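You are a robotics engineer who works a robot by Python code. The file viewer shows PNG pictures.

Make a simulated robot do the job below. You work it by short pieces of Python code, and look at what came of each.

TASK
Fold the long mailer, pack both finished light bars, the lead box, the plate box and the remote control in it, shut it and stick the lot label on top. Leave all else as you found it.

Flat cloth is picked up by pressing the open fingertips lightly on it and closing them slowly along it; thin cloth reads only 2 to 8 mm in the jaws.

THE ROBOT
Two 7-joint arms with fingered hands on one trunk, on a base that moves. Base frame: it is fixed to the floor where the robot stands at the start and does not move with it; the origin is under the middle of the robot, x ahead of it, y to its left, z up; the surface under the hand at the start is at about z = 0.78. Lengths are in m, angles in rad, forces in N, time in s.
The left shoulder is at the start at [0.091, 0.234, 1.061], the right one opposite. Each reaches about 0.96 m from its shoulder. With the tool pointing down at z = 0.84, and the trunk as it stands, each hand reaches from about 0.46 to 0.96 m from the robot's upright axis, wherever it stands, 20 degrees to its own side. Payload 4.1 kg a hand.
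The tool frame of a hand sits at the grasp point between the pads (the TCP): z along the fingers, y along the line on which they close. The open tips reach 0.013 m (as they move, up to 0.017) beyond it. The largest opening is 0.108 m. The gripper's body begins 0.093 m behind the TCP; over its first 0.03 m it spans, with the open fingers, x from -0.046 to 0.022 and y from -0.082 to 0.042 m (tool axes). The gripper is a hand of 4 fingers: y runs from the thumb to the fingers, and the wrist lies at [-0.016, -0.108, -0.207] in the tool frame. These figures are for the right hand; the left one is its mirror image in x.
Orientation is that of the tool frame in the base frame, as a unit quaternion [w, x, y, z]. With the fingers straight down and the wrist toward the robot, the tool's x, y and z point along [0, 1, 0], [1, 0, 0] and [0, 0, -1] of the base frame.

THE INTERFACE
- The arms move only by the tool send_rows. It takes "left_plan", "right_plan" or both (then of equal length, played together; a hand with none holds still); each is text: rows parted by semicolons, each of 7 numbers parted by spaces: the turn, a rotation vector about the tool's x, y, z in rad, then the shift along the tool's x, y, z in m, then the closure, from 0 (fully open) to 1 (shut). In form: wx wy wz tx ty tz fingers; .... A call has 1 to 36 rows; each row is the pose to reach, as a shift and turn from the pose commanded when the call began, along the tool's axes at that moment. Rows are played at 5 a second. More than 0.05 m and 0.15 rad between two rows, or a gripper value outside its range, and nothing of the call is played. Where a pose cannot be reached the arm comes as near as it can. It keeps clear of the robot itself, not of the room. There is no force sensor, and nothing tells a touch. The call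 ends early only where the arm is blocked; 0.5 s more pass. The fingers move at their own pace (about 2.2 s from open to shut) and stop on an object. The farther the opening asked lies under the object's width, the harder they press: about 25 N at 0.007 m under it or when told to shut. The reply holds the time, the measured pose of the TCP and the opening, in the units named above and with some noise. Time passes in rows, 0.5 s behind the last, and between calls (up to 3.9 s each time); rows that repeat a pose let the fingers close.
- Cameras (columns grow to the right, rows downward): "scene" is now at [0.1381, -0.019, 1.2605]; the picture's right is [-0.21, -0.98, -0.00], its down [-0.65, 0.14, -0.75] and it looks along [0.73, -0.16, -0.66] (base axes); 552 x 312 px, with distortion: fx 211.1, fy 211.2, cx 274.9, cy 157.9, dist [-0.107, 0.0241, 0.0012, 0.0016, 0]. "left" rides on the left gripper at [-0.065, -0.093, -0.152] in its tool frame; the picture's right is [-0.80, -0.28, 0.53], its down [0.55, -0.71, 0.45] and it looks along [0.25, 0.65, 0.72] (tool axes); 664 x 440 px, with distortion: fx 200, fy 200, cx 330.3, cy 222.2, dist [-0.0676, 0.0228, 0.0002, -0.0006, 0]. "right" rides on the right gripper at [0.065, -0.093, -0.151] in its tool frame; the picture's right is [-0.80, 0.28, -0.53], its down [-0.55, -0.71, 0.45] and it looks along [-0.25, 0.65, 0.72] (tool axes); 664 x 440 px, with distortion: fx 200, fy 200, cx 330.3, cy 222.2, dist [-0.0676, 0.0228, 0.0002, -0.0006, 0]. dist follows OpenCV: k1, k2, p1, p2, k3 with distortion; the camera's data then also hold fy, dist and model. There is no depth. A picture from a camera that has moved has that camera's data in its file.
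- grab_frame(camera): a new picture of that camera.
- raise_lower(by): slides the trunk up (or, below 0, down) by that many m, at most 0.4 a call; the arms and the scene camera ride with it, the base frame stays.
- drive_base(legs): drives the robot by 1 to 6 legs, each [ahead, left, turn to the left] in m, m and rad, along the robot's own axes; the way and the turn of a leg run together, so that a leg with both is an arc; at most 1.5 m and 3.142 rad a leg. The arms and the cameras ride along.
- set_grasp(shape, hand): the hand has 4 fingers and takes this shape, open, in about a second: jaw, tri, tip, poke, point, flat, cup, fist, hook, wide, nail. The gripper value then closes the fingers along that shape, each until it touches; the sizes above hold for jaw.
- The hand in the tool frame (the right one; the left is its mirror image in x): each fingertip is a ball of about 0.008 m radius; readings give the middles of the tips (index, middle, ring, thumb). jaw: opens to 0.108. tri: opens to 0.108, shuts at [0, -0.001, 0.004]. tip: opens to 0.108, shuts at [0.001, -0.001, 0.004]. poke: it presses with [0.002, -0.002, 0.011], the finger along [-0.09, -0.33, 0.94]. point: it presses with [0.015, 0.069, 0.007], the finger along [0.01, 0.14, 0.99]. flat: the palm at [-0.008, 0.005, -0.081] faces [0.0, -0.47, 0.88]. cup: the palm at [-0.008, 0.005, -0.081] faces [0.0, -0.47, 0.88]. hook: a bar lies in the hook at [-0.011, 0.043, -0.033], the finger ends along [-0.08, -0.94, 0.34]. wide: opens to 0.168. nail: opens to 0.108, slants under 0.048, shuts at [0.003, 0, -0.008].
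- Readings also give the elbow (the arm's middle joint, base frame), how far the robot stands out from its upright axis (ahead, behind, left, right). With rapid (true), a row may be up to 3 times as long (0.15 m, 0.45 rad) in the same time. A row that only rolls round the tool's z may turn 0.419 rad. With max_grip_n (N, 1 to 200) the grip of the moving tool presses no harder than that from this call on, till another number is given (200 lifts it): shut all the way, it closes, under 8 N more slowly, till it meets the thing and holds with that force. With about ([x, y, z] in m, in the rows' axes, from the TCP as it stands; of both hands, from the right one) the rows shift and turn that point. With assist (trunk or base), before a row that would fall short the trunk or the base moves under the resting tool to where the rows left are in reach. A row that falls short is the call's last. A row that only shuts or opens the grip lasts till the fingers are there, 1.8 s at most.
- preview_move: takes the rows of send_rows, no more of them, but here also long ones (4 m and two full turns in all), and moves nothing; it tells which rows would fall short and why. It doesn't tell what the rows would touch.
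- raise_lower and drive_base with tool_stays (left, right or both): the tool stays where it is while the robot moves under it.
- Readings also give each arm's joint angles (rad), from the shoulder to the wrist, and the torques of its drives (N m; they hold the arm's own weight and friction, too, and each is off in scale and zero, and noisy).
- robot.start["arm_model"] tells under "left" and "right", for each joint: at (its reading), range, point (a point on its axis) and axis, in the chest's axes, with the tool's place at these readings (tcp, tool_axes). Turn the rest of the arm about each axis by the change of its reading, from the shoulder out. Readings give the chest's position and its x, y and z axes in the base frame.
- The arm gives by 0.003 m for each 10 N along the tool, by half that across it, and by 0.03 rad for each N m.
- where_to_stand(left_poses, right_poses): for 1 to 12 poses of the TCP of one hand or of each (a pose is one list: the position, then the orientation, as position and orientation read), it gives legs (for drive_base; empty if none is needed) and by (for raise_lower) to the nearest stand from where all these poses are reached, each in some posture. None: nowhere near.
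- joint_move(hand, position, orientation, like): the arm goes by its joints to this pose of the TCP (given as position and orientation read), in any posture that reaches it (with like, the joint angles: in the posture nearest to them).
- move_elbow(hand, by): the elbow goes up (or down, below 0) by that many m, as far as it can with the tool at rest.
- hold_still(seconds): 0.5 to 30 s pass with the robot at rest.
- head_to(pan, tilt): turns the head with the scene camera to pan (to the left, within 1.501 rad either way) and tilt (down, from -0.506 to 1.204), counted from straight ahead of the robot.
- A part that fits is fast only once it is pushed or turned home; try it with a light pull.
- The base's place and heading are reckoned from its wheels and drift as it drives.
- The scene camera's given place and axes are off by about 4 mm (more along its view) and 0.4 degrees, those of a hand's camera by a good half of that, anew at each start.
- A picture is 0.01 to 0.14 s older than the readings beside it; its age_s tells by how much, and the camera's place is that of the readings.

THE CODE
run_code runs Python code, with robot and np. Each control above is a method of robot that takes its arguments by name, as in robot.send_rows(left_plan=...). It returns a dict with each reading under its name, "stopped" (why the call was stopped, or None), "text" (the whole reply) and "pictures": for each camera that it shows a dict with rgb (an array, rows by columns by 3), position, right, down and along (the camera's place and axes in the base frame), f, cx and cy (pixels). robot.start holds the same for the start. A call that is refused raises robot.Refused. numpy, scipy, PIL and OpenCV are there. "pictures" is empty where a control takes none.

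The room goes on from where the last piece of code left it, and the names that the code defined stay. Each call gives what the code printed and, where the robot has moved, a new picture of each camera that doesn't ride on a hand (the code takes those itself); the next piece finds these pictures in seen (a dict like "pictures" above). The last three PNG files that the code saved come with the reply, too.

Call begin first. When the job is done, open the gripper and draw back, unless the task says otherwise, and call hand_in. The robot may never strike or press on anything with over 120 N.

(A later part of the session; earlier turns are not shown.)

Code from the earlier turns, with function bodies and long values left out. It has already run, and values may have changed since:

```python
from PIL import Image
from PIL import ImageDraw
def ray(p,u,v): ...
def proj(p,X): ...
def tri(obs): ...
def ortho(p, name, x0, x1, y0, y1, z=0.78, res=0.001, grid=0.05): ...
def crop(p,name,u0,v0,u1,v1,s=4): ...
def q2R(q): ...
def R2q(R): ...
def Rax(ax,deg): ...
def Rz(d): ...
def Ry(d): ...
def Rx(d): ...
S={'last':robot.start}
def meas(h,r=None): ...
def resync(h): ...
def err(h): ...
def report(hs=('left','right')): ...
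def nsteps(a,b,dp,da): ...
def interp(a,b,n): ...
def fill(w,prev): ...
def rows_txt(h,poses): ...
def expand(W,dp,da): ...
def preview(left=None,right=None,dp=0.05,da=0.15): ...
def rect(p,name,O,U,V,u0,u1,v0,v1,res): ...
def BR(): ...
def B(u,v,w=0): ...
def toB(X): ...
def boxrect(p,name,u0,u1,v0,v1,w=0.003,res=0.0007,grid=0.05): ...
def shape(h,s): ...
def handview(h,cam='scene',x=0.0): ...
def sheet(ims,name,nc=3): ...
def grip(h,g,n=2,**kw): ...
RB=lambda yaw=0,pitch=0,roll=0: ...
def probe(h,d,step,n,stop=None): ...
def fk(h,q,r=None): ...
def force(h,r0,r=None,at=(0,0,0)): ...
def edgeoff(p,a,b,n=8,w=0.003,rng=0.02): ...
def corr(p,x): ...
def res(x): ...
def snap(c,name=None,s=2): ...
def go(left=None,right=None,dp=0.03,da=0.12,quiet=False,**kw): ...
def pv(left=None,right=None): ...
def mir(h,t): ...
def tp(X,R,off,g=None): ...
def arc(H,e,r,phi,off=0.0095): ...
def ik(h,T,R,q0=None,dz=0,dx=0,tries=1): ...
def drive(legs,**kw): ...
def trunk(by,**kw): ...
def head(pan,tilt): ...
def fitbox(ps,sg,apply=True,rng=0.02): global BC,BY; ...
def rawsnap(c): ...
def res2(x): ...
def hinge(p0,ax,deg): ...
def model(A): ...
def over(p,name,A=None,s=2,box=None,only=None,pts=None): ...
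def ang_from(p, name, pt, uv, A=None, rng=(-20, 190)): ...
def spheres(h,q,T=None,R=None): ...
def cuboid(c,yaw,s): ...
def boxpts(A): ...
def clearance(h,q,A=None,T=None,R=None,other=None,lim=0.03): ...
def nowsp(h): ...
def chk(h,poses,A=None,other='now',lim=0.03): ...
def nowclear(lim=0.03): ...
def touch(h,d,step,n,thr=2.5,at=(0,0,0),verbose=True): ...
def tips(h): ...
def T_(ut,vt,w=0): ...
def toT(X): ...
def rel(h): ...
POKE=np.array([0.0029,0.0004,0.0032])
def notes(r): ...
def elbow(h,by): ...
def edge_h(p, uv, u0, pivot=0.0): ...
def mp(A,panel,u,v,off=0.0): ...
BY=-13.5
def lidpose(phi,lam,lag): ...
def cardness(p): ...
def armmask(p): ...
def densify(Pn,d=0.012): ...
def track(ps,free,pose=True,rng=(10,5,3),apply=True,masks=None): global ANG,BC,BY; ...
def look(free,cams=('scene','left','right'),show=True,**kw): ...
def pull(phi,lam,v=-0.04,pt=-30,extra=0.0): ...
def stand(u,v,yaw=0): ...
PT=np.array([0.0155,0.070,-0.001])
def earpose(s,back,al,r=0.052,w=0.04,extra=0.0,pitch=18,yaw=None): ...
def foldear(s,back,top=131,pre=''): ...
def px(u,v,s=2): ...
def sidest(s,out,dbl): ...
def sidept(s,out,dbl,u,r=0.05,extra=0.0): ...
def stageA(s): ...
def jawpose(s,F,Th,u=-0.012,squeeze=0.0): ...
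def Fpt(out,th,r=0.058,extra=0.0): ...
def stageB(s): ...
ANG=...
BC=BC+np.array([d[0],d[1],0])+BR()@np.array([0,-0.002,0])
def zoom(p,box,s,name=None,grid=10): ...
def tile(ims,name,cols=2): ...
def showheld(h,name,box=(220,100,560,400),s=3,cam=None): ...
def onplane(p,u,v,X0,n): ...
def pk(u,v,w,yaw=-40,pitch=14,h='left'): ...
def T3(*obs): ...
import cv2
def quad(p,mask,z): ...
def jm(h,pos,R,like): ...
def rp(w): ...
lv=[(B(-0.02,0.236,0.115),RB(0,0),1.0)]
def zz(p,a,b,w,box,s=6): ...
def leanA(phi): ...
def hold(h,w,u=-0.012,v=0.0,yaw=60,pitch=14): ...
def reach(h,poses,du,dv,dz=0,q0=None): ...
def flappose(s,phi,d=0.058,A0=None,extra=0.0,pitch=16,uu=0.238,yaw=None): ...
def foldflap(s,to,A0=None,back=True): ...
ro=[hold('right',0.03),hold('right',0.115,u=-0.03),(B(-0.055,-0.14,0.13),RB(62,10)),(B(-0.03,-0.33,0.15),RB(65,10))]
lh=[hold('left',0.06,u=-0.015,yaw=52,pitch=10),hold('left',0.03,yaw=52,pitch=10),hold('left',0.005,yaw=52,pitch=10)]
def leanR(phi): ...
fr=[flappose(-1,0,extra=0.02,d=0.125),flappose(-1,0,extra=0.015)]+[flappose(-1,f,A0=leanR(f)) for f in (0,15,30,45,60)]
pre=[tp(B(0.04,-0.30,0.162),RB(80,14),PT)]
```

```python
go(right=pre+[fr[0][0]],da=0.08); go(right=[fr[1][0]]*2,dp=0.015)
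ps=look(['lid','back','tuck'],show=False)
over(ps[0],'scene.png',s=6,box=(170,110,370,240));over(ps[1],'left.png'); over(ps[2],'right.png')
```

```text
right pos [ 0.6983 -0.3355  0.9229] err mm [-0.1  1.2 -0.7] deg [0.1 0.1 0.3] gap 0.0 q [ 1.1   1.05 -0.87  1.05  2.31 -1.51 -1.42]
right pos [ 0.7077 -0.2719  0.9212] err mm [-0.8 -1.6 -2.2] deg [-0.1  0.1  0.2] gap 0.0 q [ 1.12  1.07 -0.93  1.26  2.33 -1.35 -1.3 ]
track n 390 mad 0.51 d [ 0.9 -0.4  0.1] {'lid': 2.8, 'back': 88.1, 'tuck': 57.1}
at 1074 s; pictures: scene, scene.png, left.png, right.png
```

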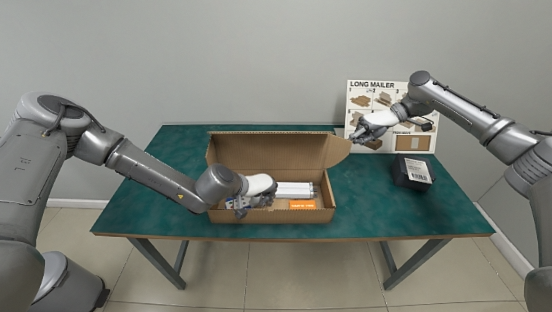

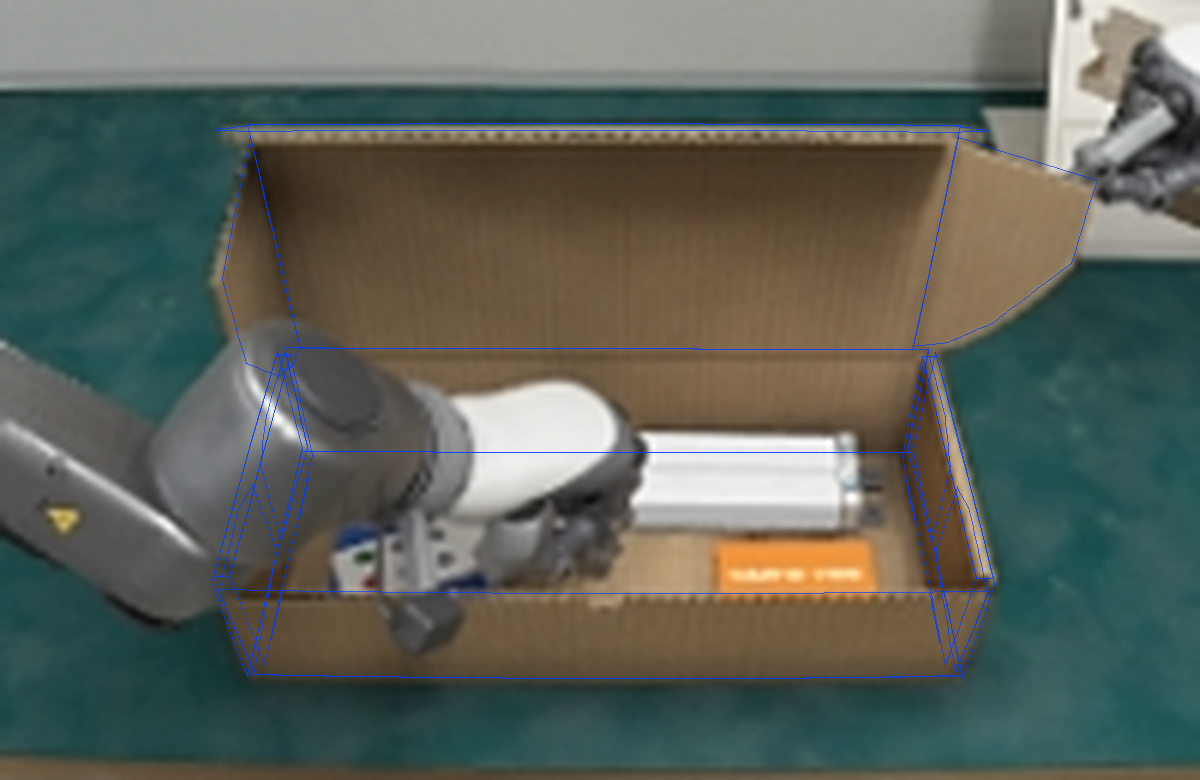

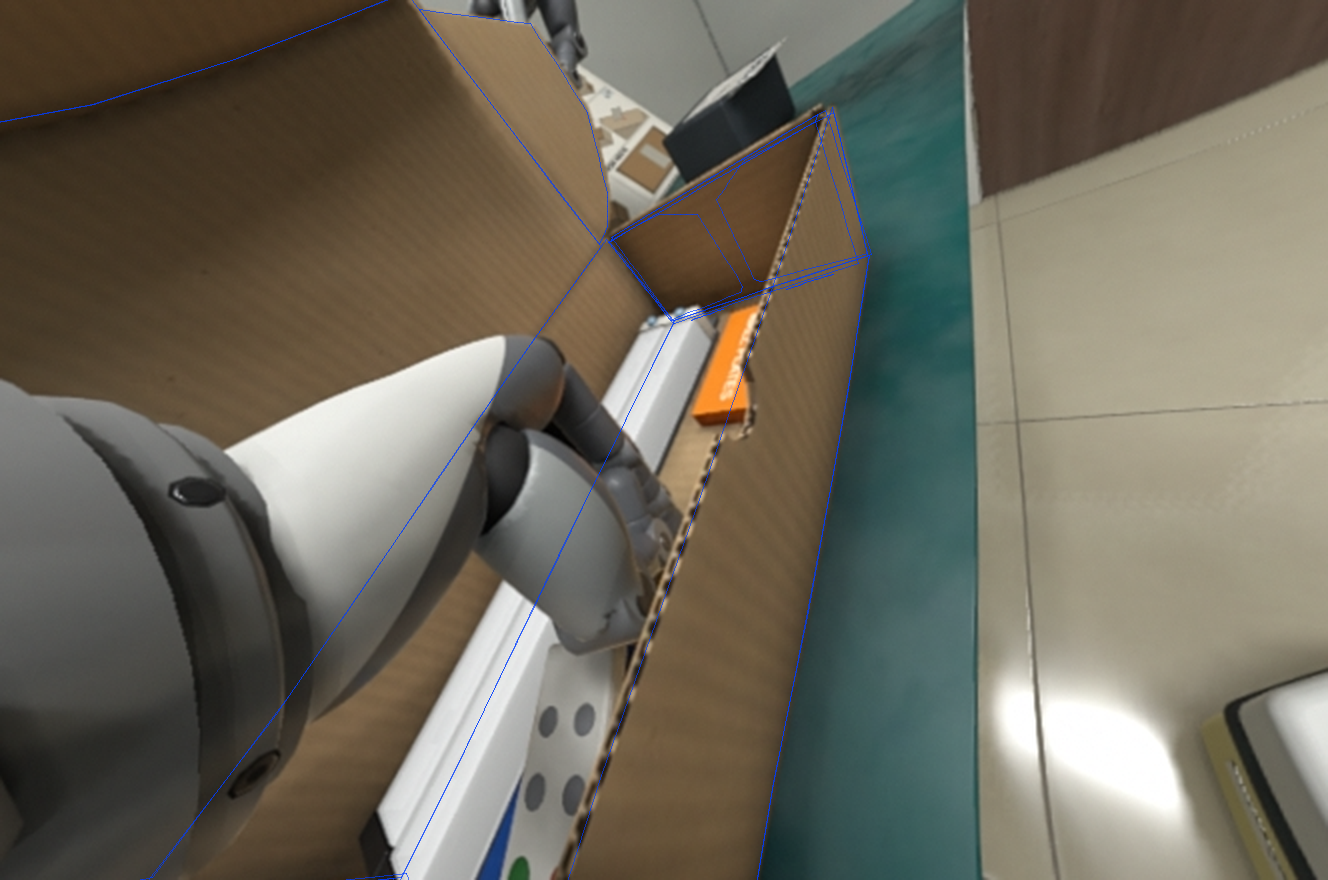

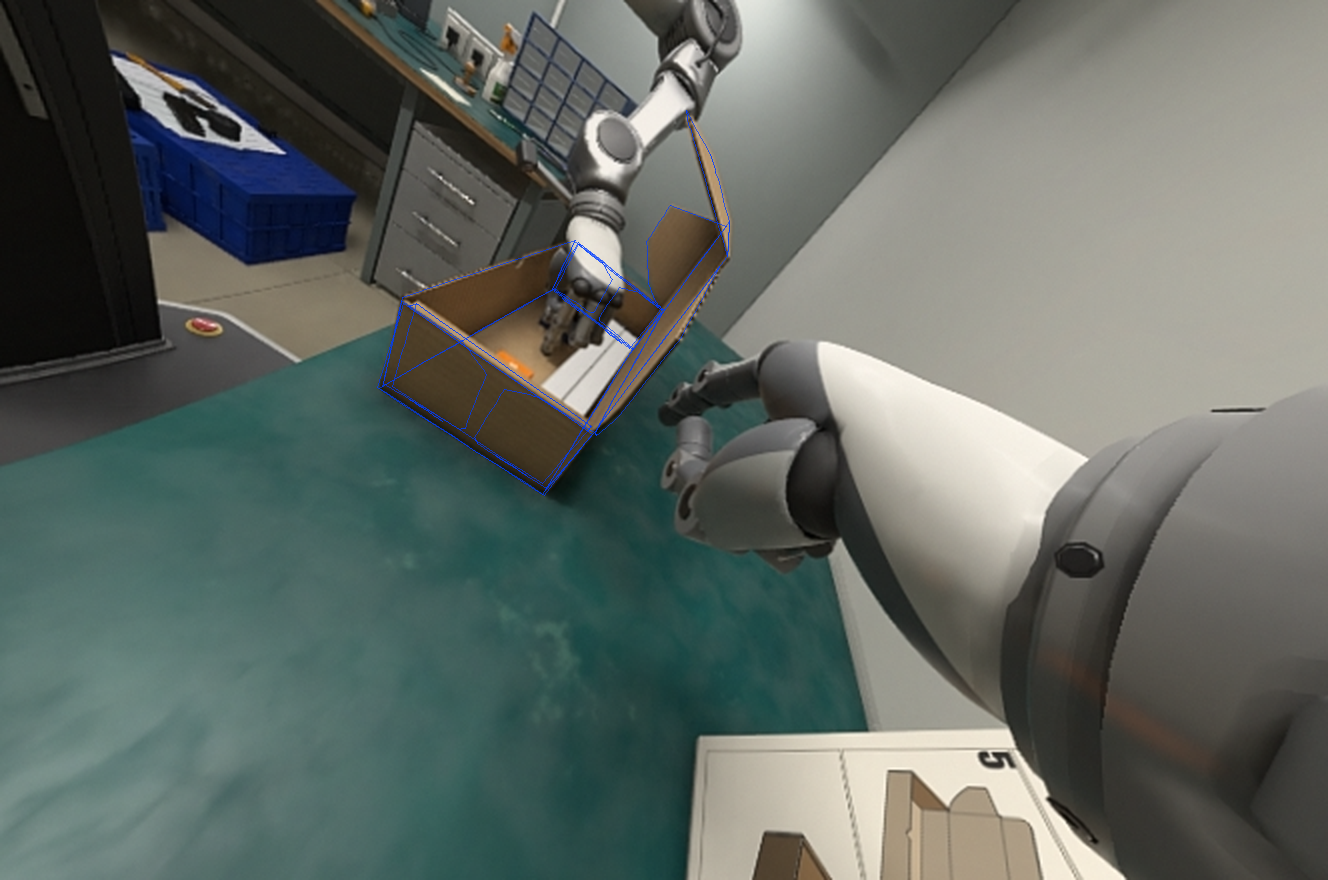

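```python
A0=dict(ANG)
fr=[flappose(-1,f,A0=leanR(f)) for f in (0,15,30,45,60,75,90)]
go(right=[w for w,A in fr],dp=0.007)
go(right=[flappose(-1,f,A0=dict(A0,lid=A0['lid']+1.5))[0] for f in (105,118,118)],dp=0.006)
ANG['dustR']=118; ps=look(['lid','dustR','back'],show=False); over(ps[2],'c1.png')
go(right=[flappose(-1,f,A0=A0)[0] for f in (105,90,75)]+[flappose(-1,64,A0=A0,extra=0.01,yaw=70)[0]]*2,dp=0.008)
ANG['dustR']-=36
ps=look(['lid','dustR','back'],show=False)
over(ps[0],'scene.png',s=6,box=(170,110,370,240));over(ps[1],'left.png',s=5,box=(164,0,424,200))
```

```text
right pos [ 0.6227 -0.2044  0.9176] err mm [ 1.2 -1.1 -0.1] deg [0.1 0.  0.1] gap 0.1038 q [ 0.99  1.36 -0.98  1.92  2.25 -0.83 -0.93]
right pos [ 0.6138 -0.1721  0.9198] err mm [ 0.7 -1.9 -0.5] deg [ 0.1 -0.1 -0.2] gap 0.1038 q [ 1.06  1.45 -1.24  2.23  1.63 -0.4  -0.18]
track n 335 mad 0.52 d [-1.1 -0.   0. ] {'lid': 9.4, 'dustR': 113.9, 'back': 84.8}
right pos [ 0.6212 -0.2377  0.9212] err mm [ 0.8 -0.7 -0.8] deg [ 0.2 -0.4  0. ] gap 0.1038 q [ 0.92  1.43 -0.99  1.96  2.18 -0.68 -0.84]
track n 319 mad 0.53 d [-0.7  0.8 -0.1] {'lid': 9.3, 'dustR': 75.0, 'back': 84.1}
at 1083 s; pictures: scene, c1.png, scene.png, left.png
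```

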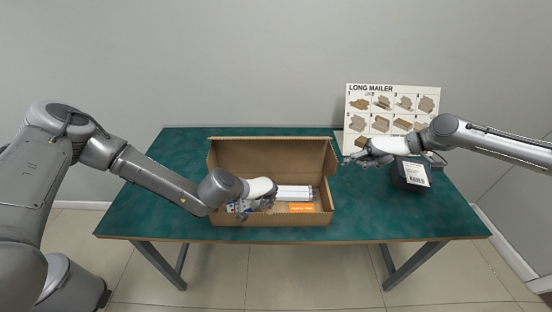

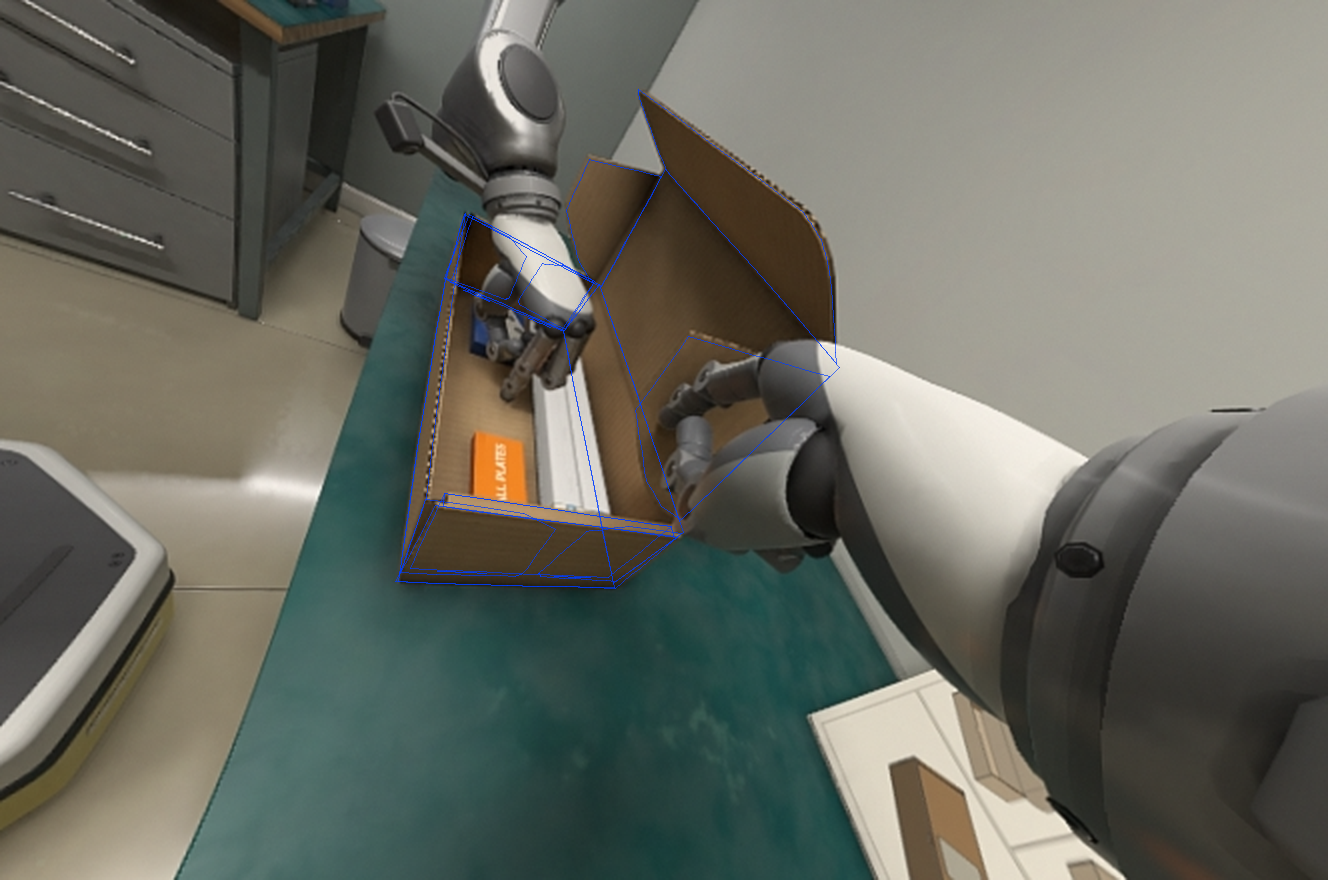

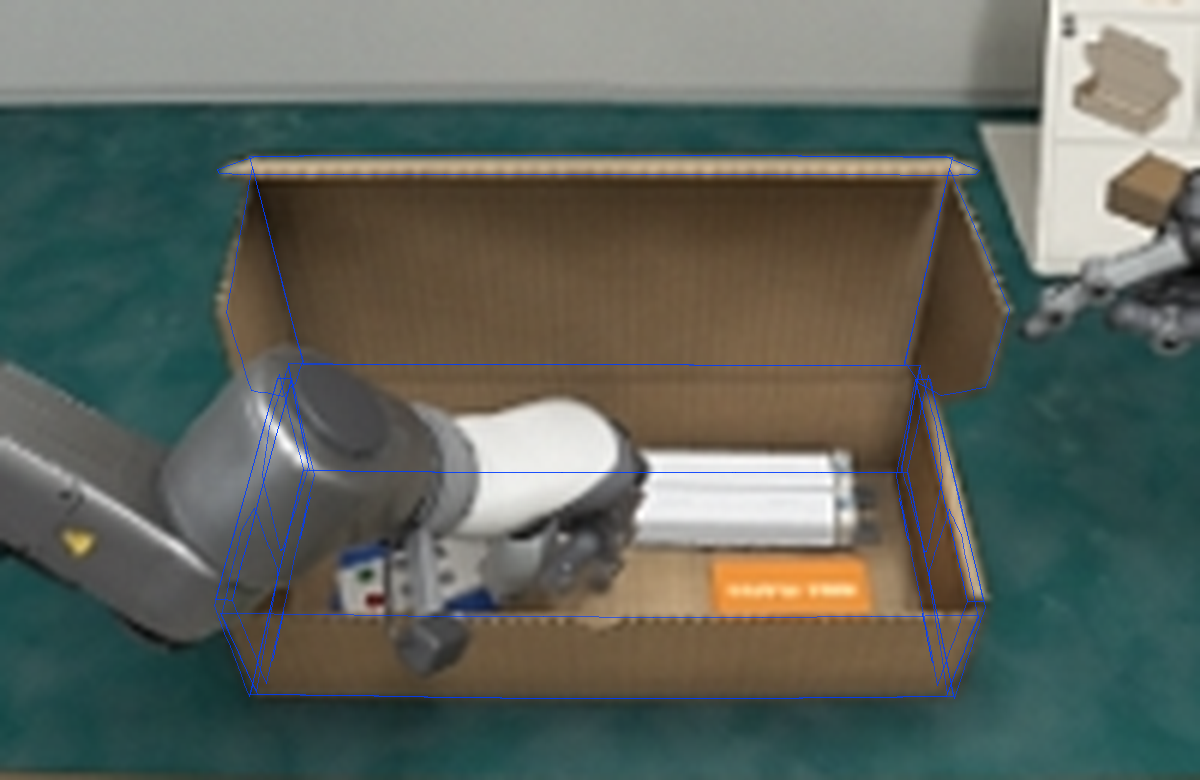

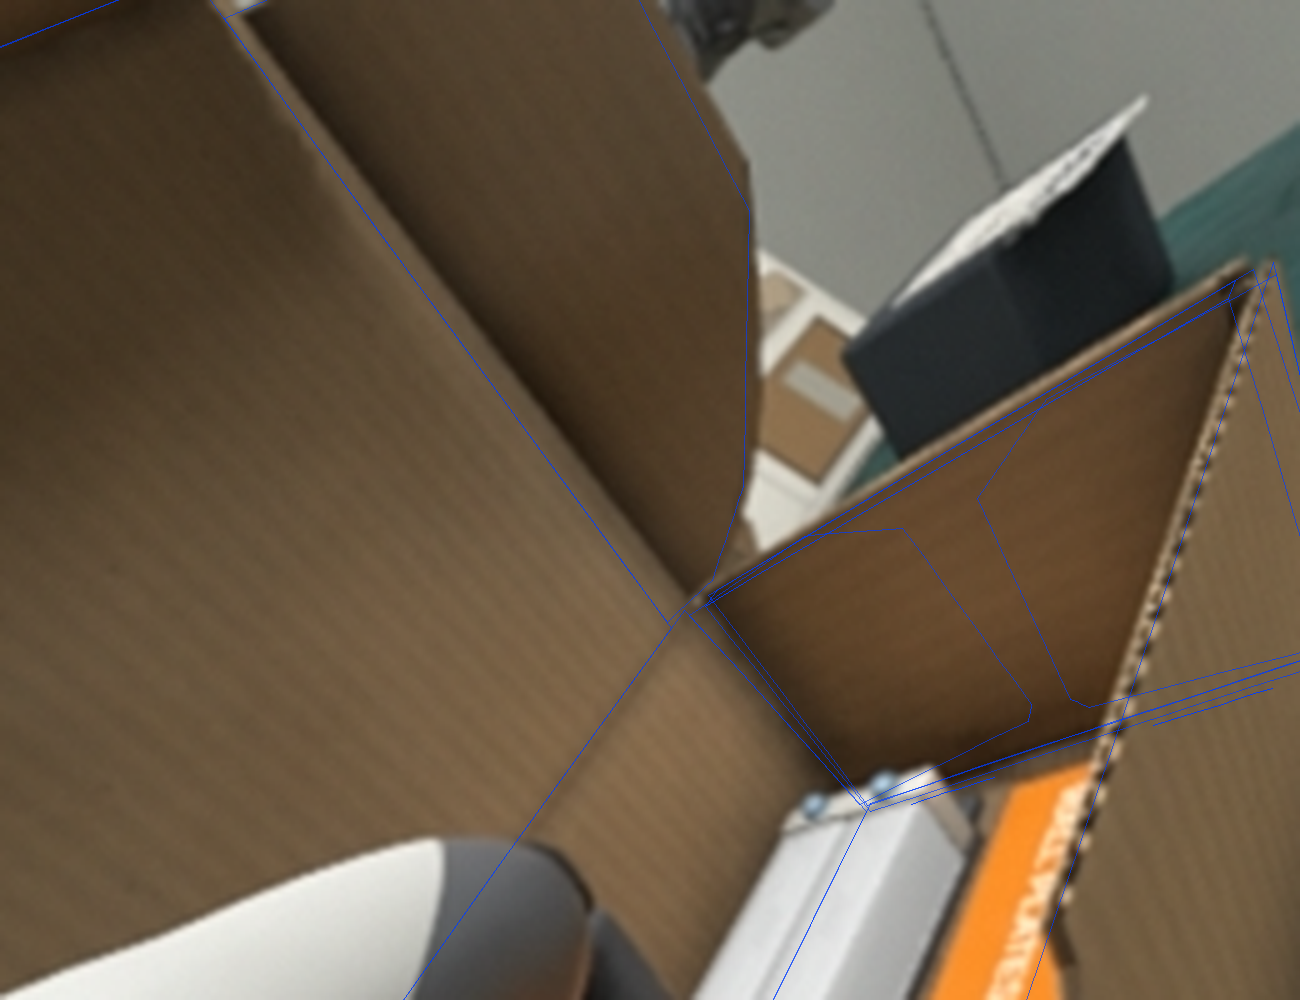

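```python
go(right=[flappose(-1,f,A0=dict(A0,lid=A0['lid']+1.0))[0] for f in (75,90,105,118,129,129)],dp=0.006)
print(np.round(tips('right')[0]*1000,1))
go(right=[flappose(-1,f,A0=A0)[0] for f in (118,105,90,78)]+[flappose(-1,66,A0=A0,extra=0.012,yaw=70)[0]],dp=0.008)
ANG['dustR']=88; ANG['back']=89; ANG['lid']=1.5
lo=[hold('left',0.03,yaw=52,pitch=10),hold('left',0.06,u=-0.015,yaw=52,pitch=10),hold('left',0.118,u=-0.028,yaw=52,pitch=10),(B(-0.06,0.12,0.135),RB(-50,10)),(B(-0.05,0.26,0.135),RB(-50,10))]
go(left=lo[:3],dp=0.015); go(left=lo[3:],right=[(B(-0.03,-0.30,0.14),RB(55,10))])
drive([[-0.10,0,0]],tool_stays='both')
lv=[(B(-0.03,0.24,0.115),RB(0,0))]; rv=[(B(-0.03,-0.24,0.115),RB(0,0))]
pv(left=lv,right=rv); print(S['last']['left_joint angles'],S['last']['right_joint angles'])
```

```text
right pos [ 0.6113 -0.157   0.9189] err mm [-0.2 -1.1 -2.1] deg [ 0.2  0.2 -0.3] gap 0.1038 q [ 0.91  1.41 -1.18  2.29  1.09 -0.41  0.32]
[  24.9 -145.1  157.4]
right pos [ 0.6181 -0.2362  0.9213] err mm [-0.6 -0.1 -0.7] deg [0.4 0.  0.2] gap 0.1038 q [ 0.96  1.44 -1.06  1.96  2.22 -0.65 -0.88]
left pos [0.6311 0.0536 0.8994] err mm [-0.7  0.3 -1.7] deg [-0.1 -0.1  0. ] gap 0.0 q [ 1.7   0.92 -2.13  2.22  0.02 -0.53  1.82]
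Traceback (most recent call last):
  File "code164", line 6, in <module>
    go(left=lo[:3],dp=0.015); go(left=lo[3:],right=[(B(-0.03,-0.30,0.14),RB(55,10))])
                              ~~^^^^^^^^^^^^^^^^^^^^^^^^^^^^^^^^^^^^^^^^^^^^^^^^^^^^^
  File "code13", line 14, in go
    out=expand(W,dp,da); hs=list(W); N=len(out[hs[0]])
  File "code3", line 41, in expand
    nx={h:fill(W[h][i],prev[h]) for h in hs}
               ~~~~^^^
IndexError: list index out of range
at 1092 s; pictures: scene
```

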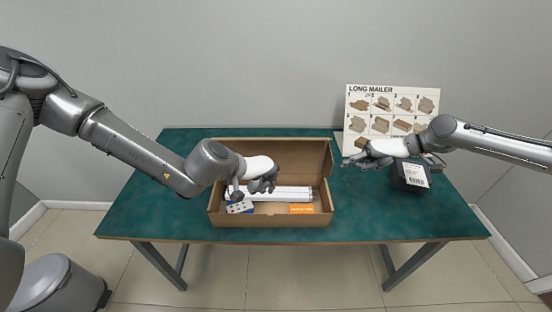

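```python
go(right=[(B(-0.03,-0.30,0.14),RB(55,10))])
drive([[-0.10,0,0]],tool_stays='both')
go(left=[(B(-0.06,0.10,0.135),RB(-40,8)),(B(-0.06,0.24,0.135),RB(-30,5))])
lv=[(B(-0.03,0.24,0.115),RB(0,0))]; rv=[(B(-0.04,-0.27,0.125),RB(0,0))]
pv(left=lv); pv(right=rv); print(S['last']['left_joint angles'],S['last']['right_joint angles'])
```

```text
right pos [ 0.562  -0.2409  0.9189] err mm [ 1.3 -0.1 -1.1] deg [ 0.1 -0.3  0.2] gap 0.1038 q [ 1.02  1.64 -1.3   2.29  1.6  -0.39 -0.14]
[] None [0.015, 0.1851, -0.233]
left pos [0.6539 0.2922 0.9154] err mm [ 2.1 -0.1  0.4] deg [0.3 0.1 0.1] gap 0.0 q [ 1.76  1.36 -2.27  2.16  0.34 -0.37  1.54]
2 rows: ['every row is in reach']
2 rows: ['every row is in reach']
[1.756, 1.361, -2.271, 2.164, 0.337, -0.367, 1.536] [1.108, 1.428, -1.251, 1.969, 1.82, -0.531, -0.342]
at 1099 s; pictures: scene
```

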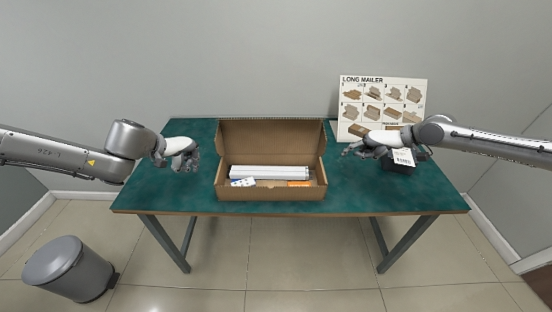

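```python
shape('right','poke')
go(left=[(B(-0.03,0.238,0.10),RB(0,10))],right=[(B(-0.03,-0.238,0.10),RB(0,10))],da=0.08); go(left=[(None,)]*2,right=[(None,)]*2)
ps=look(['lid','dustL','dustR','tuck'],show=False); print(BC,BY,[np.round(toB(np.array(p['position']))*1000) for p in ps])
over(ps[1],'left.png',s=4,box=(230,40,530,340)); over(ps[2],'right.png',s=4,box=(134,40,434,340))
```

```text
left pos [0.682  0.284  0.8797] err mm [ 1.4  0.3 -0.3] deg [ 0.1  0.3 -0. ] gap 0.0 q [ 1.53  1.22 -2.08  2.18  0.24 -0.94  2.  ]
right pos [ 0.5735 -0.1788  0.8821] err mm [-1.1  1.6  2.1] deg [0.2 0.  0. ] gap 0.0001 q [ 0.82  1.1  -1.13  2.2   0.36 -1.25  1.42]
left pos [0.6821 0.284  0.8797] err mm [ 1.5  0.3 -0.3] deg [ 0.1  0.3 -0. ] gap 0.0 q [ 1.53  1.22 -2.08  2.18  0.24 -0.94  2.  ]
right pos [ 0.5736 -0.1788  0.8821] err mm [-1.   1.6  2.1] deg [0.2 0.  0. ] gap 0.0001 q [ 0.82  1.11 -1.13  2.2   0.36 -1.25  1.42]
track n 333 mad 0.20 d [ 1.  -1.3  0.3] {'lid': 3.6, 'dustL': 85.3, 'dustR': 86.1, 'tuck': 56.5}
[0.6575 0.0434 0.78  ] -12.555374168632257 [array([-525.,   -6.,  597.]), array([-145.,  174.,  231.]), array([-151., -169.,  235.])]
at 1104 s; pictures: scene, left.png, right.png
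```

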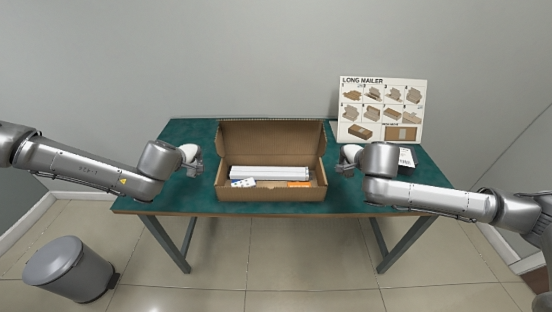

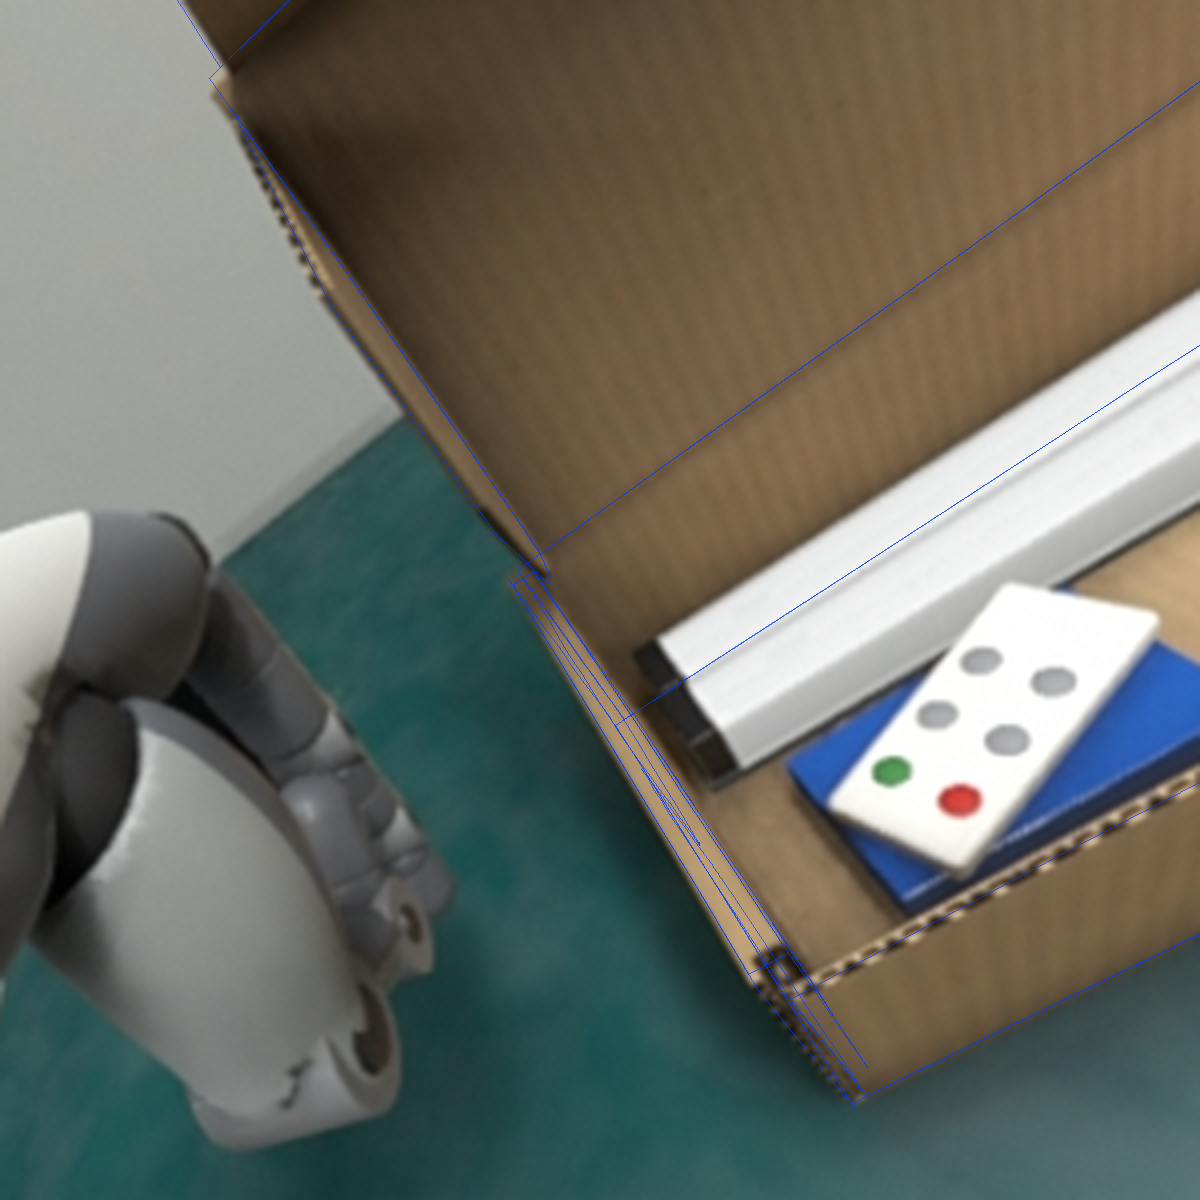

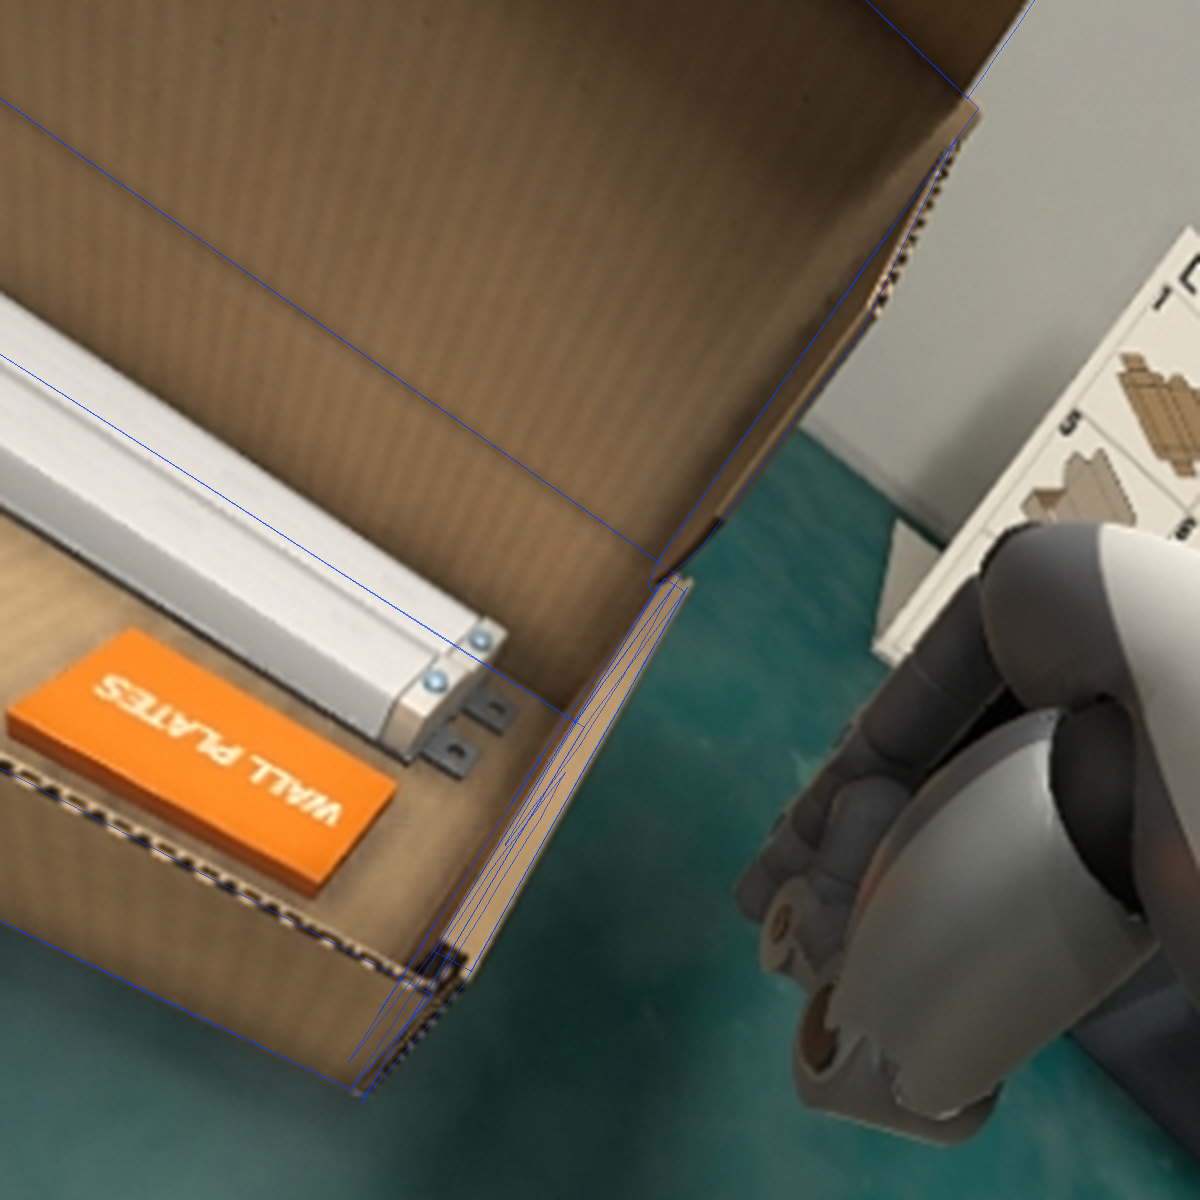

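```python
def strip(p,s,name=None):
    # rectify: rows = elevation angle around the camera (in the u-w plane), columns = v at the flap's or wall's distance
    A=dict(ANG); n='dust'+('L' if s>0 else 'R')
    line=[mp(A,n,uu,s*vv) for uu,vv in [(.304,.171),(.279,.246),(.224,.246),(.18,.212),(.165,.19)]]
    line=[toB(x) for x in line]+[np.array([0.07,0,0.086]),np.array([0.0,0,0.086]),np.array([-0.07,0,0.086])]
    rows=np.vstack([np.linspace(line[i],line[i+1],90,endpoint=False) for i in range(len(line)-1)])
    vs=np.linspace(0.155,0.195,400)
    X=np.array([[B(r[0],s*v,r[2]) for v in vs] for r in rows]).reshape(-1,3)
    uv=proj(p,X).reshape(len(rows),len(vs),2).astype(np.float32)
    im=Image.fromarray(cv2.remap(p['rgb'],uv[...,0],uv[...,1],cv2.INTER_CUBIC)); im=im.point(lambda x:min(255,int(x*1.5))); d=ImageDraw.Draw(im,'RGBA')
    for v in range(160,195,5):
        x=(v-155)*10; d.line([(x,0),(x,im.height)],fill=(255,0,0,70)); d.text((x+2,2),str(v),fill=(255,0,0,255))
    for k in range(1,8): d.line([(0,k*90),(400,k*90)],fill=(0,0,255,90))
    return im
tile([strip(ps[1],1),strip(ps[2],-1)],'c1.png')
```

```text
at 1104 s; pictures: c1.png
```

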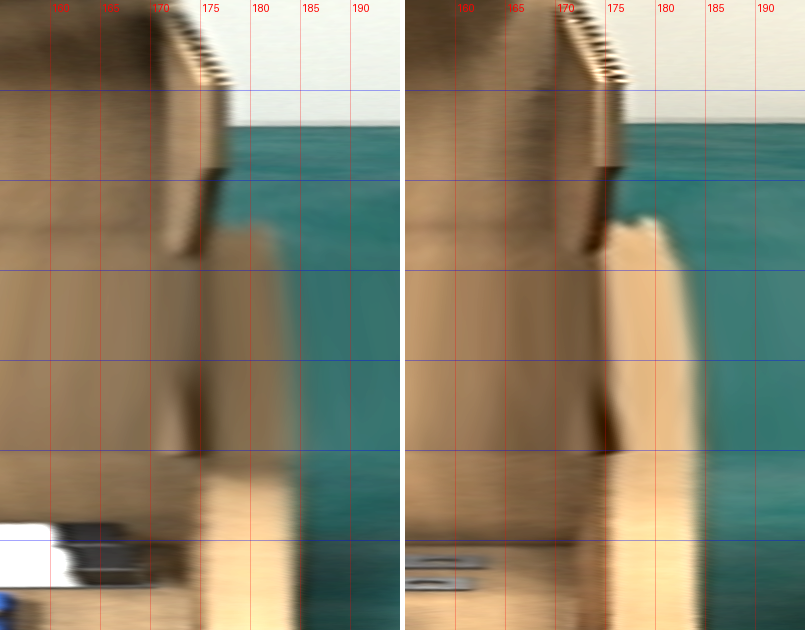

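```python
ANG['dustL']=86.5; ANG['dustR']=87; ANG['tuck']=58.5
def CA(L,t,back=None):
    A=dict(ANG); A['back']=ANG['back'] if back is None else back; A['lid']=90+L-A['back']; A['tuck']=t; return A
def tuckpose(L,t,s=0.052,v=-0.03,extra=0.0,back=None,yaw=12):
    A=CA(L,t,back); p=np.interp(L+t,[60,120,165],[6,26,50])
    return tp(mp(A,'tuck',0.311+s,v,-(0.0095+extra)),RB(yaw,p),POKE),A
def lidpose(L,t=90,r=0.085,v=0.07,extra=0.0,back=None,yaw=-80,pitch=15):
    A=CA(L,t,back)
    return tp(mp(A,'lid',0.16+r,v,-(0.0095+extra)),RB(yaw,pitch),mir('left',POKE)),A
L0=ANG['back']+ANG['lid']-90
tk=[tuckpose(L0,58.5,extra=0.03),tuckpose(L0,58.5,extra=0.004)]+[tuckpose(*a) for a in ((L0,59),(8,62),(14,65),(20,68),(30,73),(40,80),(48,90),(54,100),(58,104))]
for w,A in tk: print(np.round(toB(w[0]+w[1]@POKE)*1000),np.round(toB(mp(A,'tuck',0.389,0))*1000))
pre=[(B(-0.10,-0.20,0.22),RB(10,8)),(B(-0.06,-0.08,0.31),RB(12,6))]
chk('right',pre+[w for w,A in tk],[ANG]*2+[A for w,A in tk],lim=0.02); pv(right=pre+[w for w,A in tk])
lk=[lidpose(40,80,extra=0.03),lidpose(40,80),lidpose(60,104),lidpose(90,90)]
chk('left',[w for w,A in lk],[A for w,A in lk],lim=0.03,other=None)
```

```text
[ 45. -30. 296.] [  3.  -0. 274.]
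[ 32. -30. 273.] [  3.  -0. 274.]
[ 30. -30. 269.] [  2.   0. 273.]
[ 11. -30. 261.] [-16.  -0. 261.]
[ -8. -30. 251.] [-35.  -0. 246.]
[-25. -30. 238.] [-52.  -0. 230.]
[-50. -30. 213.] [-74.   0. 198.]
[-69. -30. 183.] [-87.   0. 162.]
[-76. -30. 154.] [-86.   0. 128.]
[-76. -30. 131.] [-78.   0. 104.]
[-75. -30. 118.] [-74.  -0.  91.]
0 ikerr 0.0 margin 0.04 [ 0.9  1.2 -0.9  2.5  0.7 -1.4  1.3] {}
1 ikerr 0.0 margin 0.24 [ 1.5  1.  -1.3  2.3  1.  -1.4  1.5] {}
2 ikerr 0.0 margin 0.62 [ 1.6  0.8 -1.4  1.9  1.  -1.2  1.4] {}
3 ikerr 0.0 margin 0.57 [ 1.6  0.8 -1.4  1.9  0.9 -1.2  1.4] {}
4 ikerr 0.0 margin 0.56 [ 1.6  0.8 -1.4  2.   0.9 -1.2  1.4] {}
5 ikerr 0.0 margin 0.47 [ 1.6  0.9 -1.4  2.   0.8 -1.2  1.5] {}
6 ikerr 0.0 margin 0.38 [ 1.5  0.9 -1.4  2.1  0.7 -1.3  1.6] {}
7 ikerr 0.0 margin 0.31 [ 1.4  0.9 -1.4  2.2  0.6 -1.3  1.6] {}
8 ikerr 0.0 margin 0.23 [ 1.3  0.8 -1.4  2.3  0.4 -1.4  1.6] {}
9 ikerr 0.0 margin 0.21 [ 1.   0.7 -1.3  2.3  0.1 -1.5  1.5] {}
10 ikerr 0.0 margin 0.27 [ 0.7  0.6 -1.1  2.2 -0.3 -1.4  1.3] {}
11 ikerr 0.0 margin 0.37 [ 0.6  0.6 -1.2  2.1 -0.6 -1.3  1.4] {}
12 ikerr 0.0 margin 0.44 [ 0.4  0.5 -1.   2.1 -0.8 -1.1  1.3] {'lid': ('PIP', 16), 'tuck': ('PIP', 16)}
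13 rows: ['every row is in reach']
0 ikerr 0.0 margin 0.95 [ 1.4  0.9 -1.6  1.2 -0.4  0.8  1.8] {}
1 ikerr 0.0 margin 1.12 [ 1.3  0.9 -1.4  1.3 -0.6  0.8  1.9] {'lid': ('thMCP', 17), 'tuck': ('thMCP', 26)}
2 ikerr 0.0 margin 1.10 [ 1.3  0.9 -1.4  1.4 -0.7  0.7  1.9] {}
3 ikerr 0.0 margin 1.13 [ 1.2  0.9 -1.4  1.4 -0.7  0.7  1.9] {}
at 1104 s; pictures: scene
```

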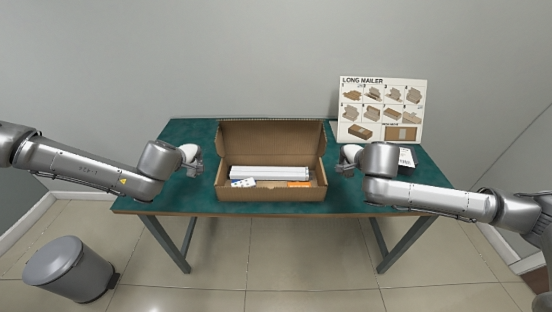

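```python
pre=[(B(-0.05,-0.24,0.22),RB(10,8)),(B(-0.03,-0.20,0.31),RB(12,6))]
go(right=pre+[tk[0][0]],dp=0.025)
go(right=[tk[1][0]]*2,dp=0.008)
ps=look(['lid','tuck'],show=False); over(ps[2],'c1.png')
go(right=[w for w,A in tk[2:5]]+[tk[4][0]],dp=0.004)
ANG.update(tk[4][1]); print(np.round(tips('right')[0]*1000,1))
ps=look(['lid','tuck'],show=False)
over(ps[1],'left.png',s=4,box=(230,40,530,340)); over(ps[0],'scene.png',s=6,box=(180,90,380,220))
```

```text
right pos [0.6943 0.0014 1.0799] err mm [ 0.5 -0.1  1.2] deg [-0.   0.5 -0.2] gap 0.0001 q [ 1.44  0.75 -1.11  1.89  0.92 -1.42  1.22]
right pos [0.6796 0.0042 1.0579] err mm [-1.9 -0.1  2. ] deg [ 0.1  0.5 -0.2] gap 0.0001 q [ 1.4   0.75 -1.12  1.94  0.87 -1.43  1.26]
track n 357 mad 0.68 d [-0.4  1.6 -0.3] {'lid': 1.6, 'tuck': 58.9}
right pos [0.6423 0.0135 1.0355] err mm [0.  0.5 1.7] deg [ 0.2  0.1 -0.2] gap 0.0001 q [ 1.32  0.79 -1.18  2.14  0.67 -1.45  1.42]
[ -7.9 -32.5 252.8]
track n 335 mad 0.46 d [0.1 0.2 0. ] {'lid': 11.2, 'tuck': 70.1}
at 1114 s; pictures: scene, c1.png, left.png, scene.png
```

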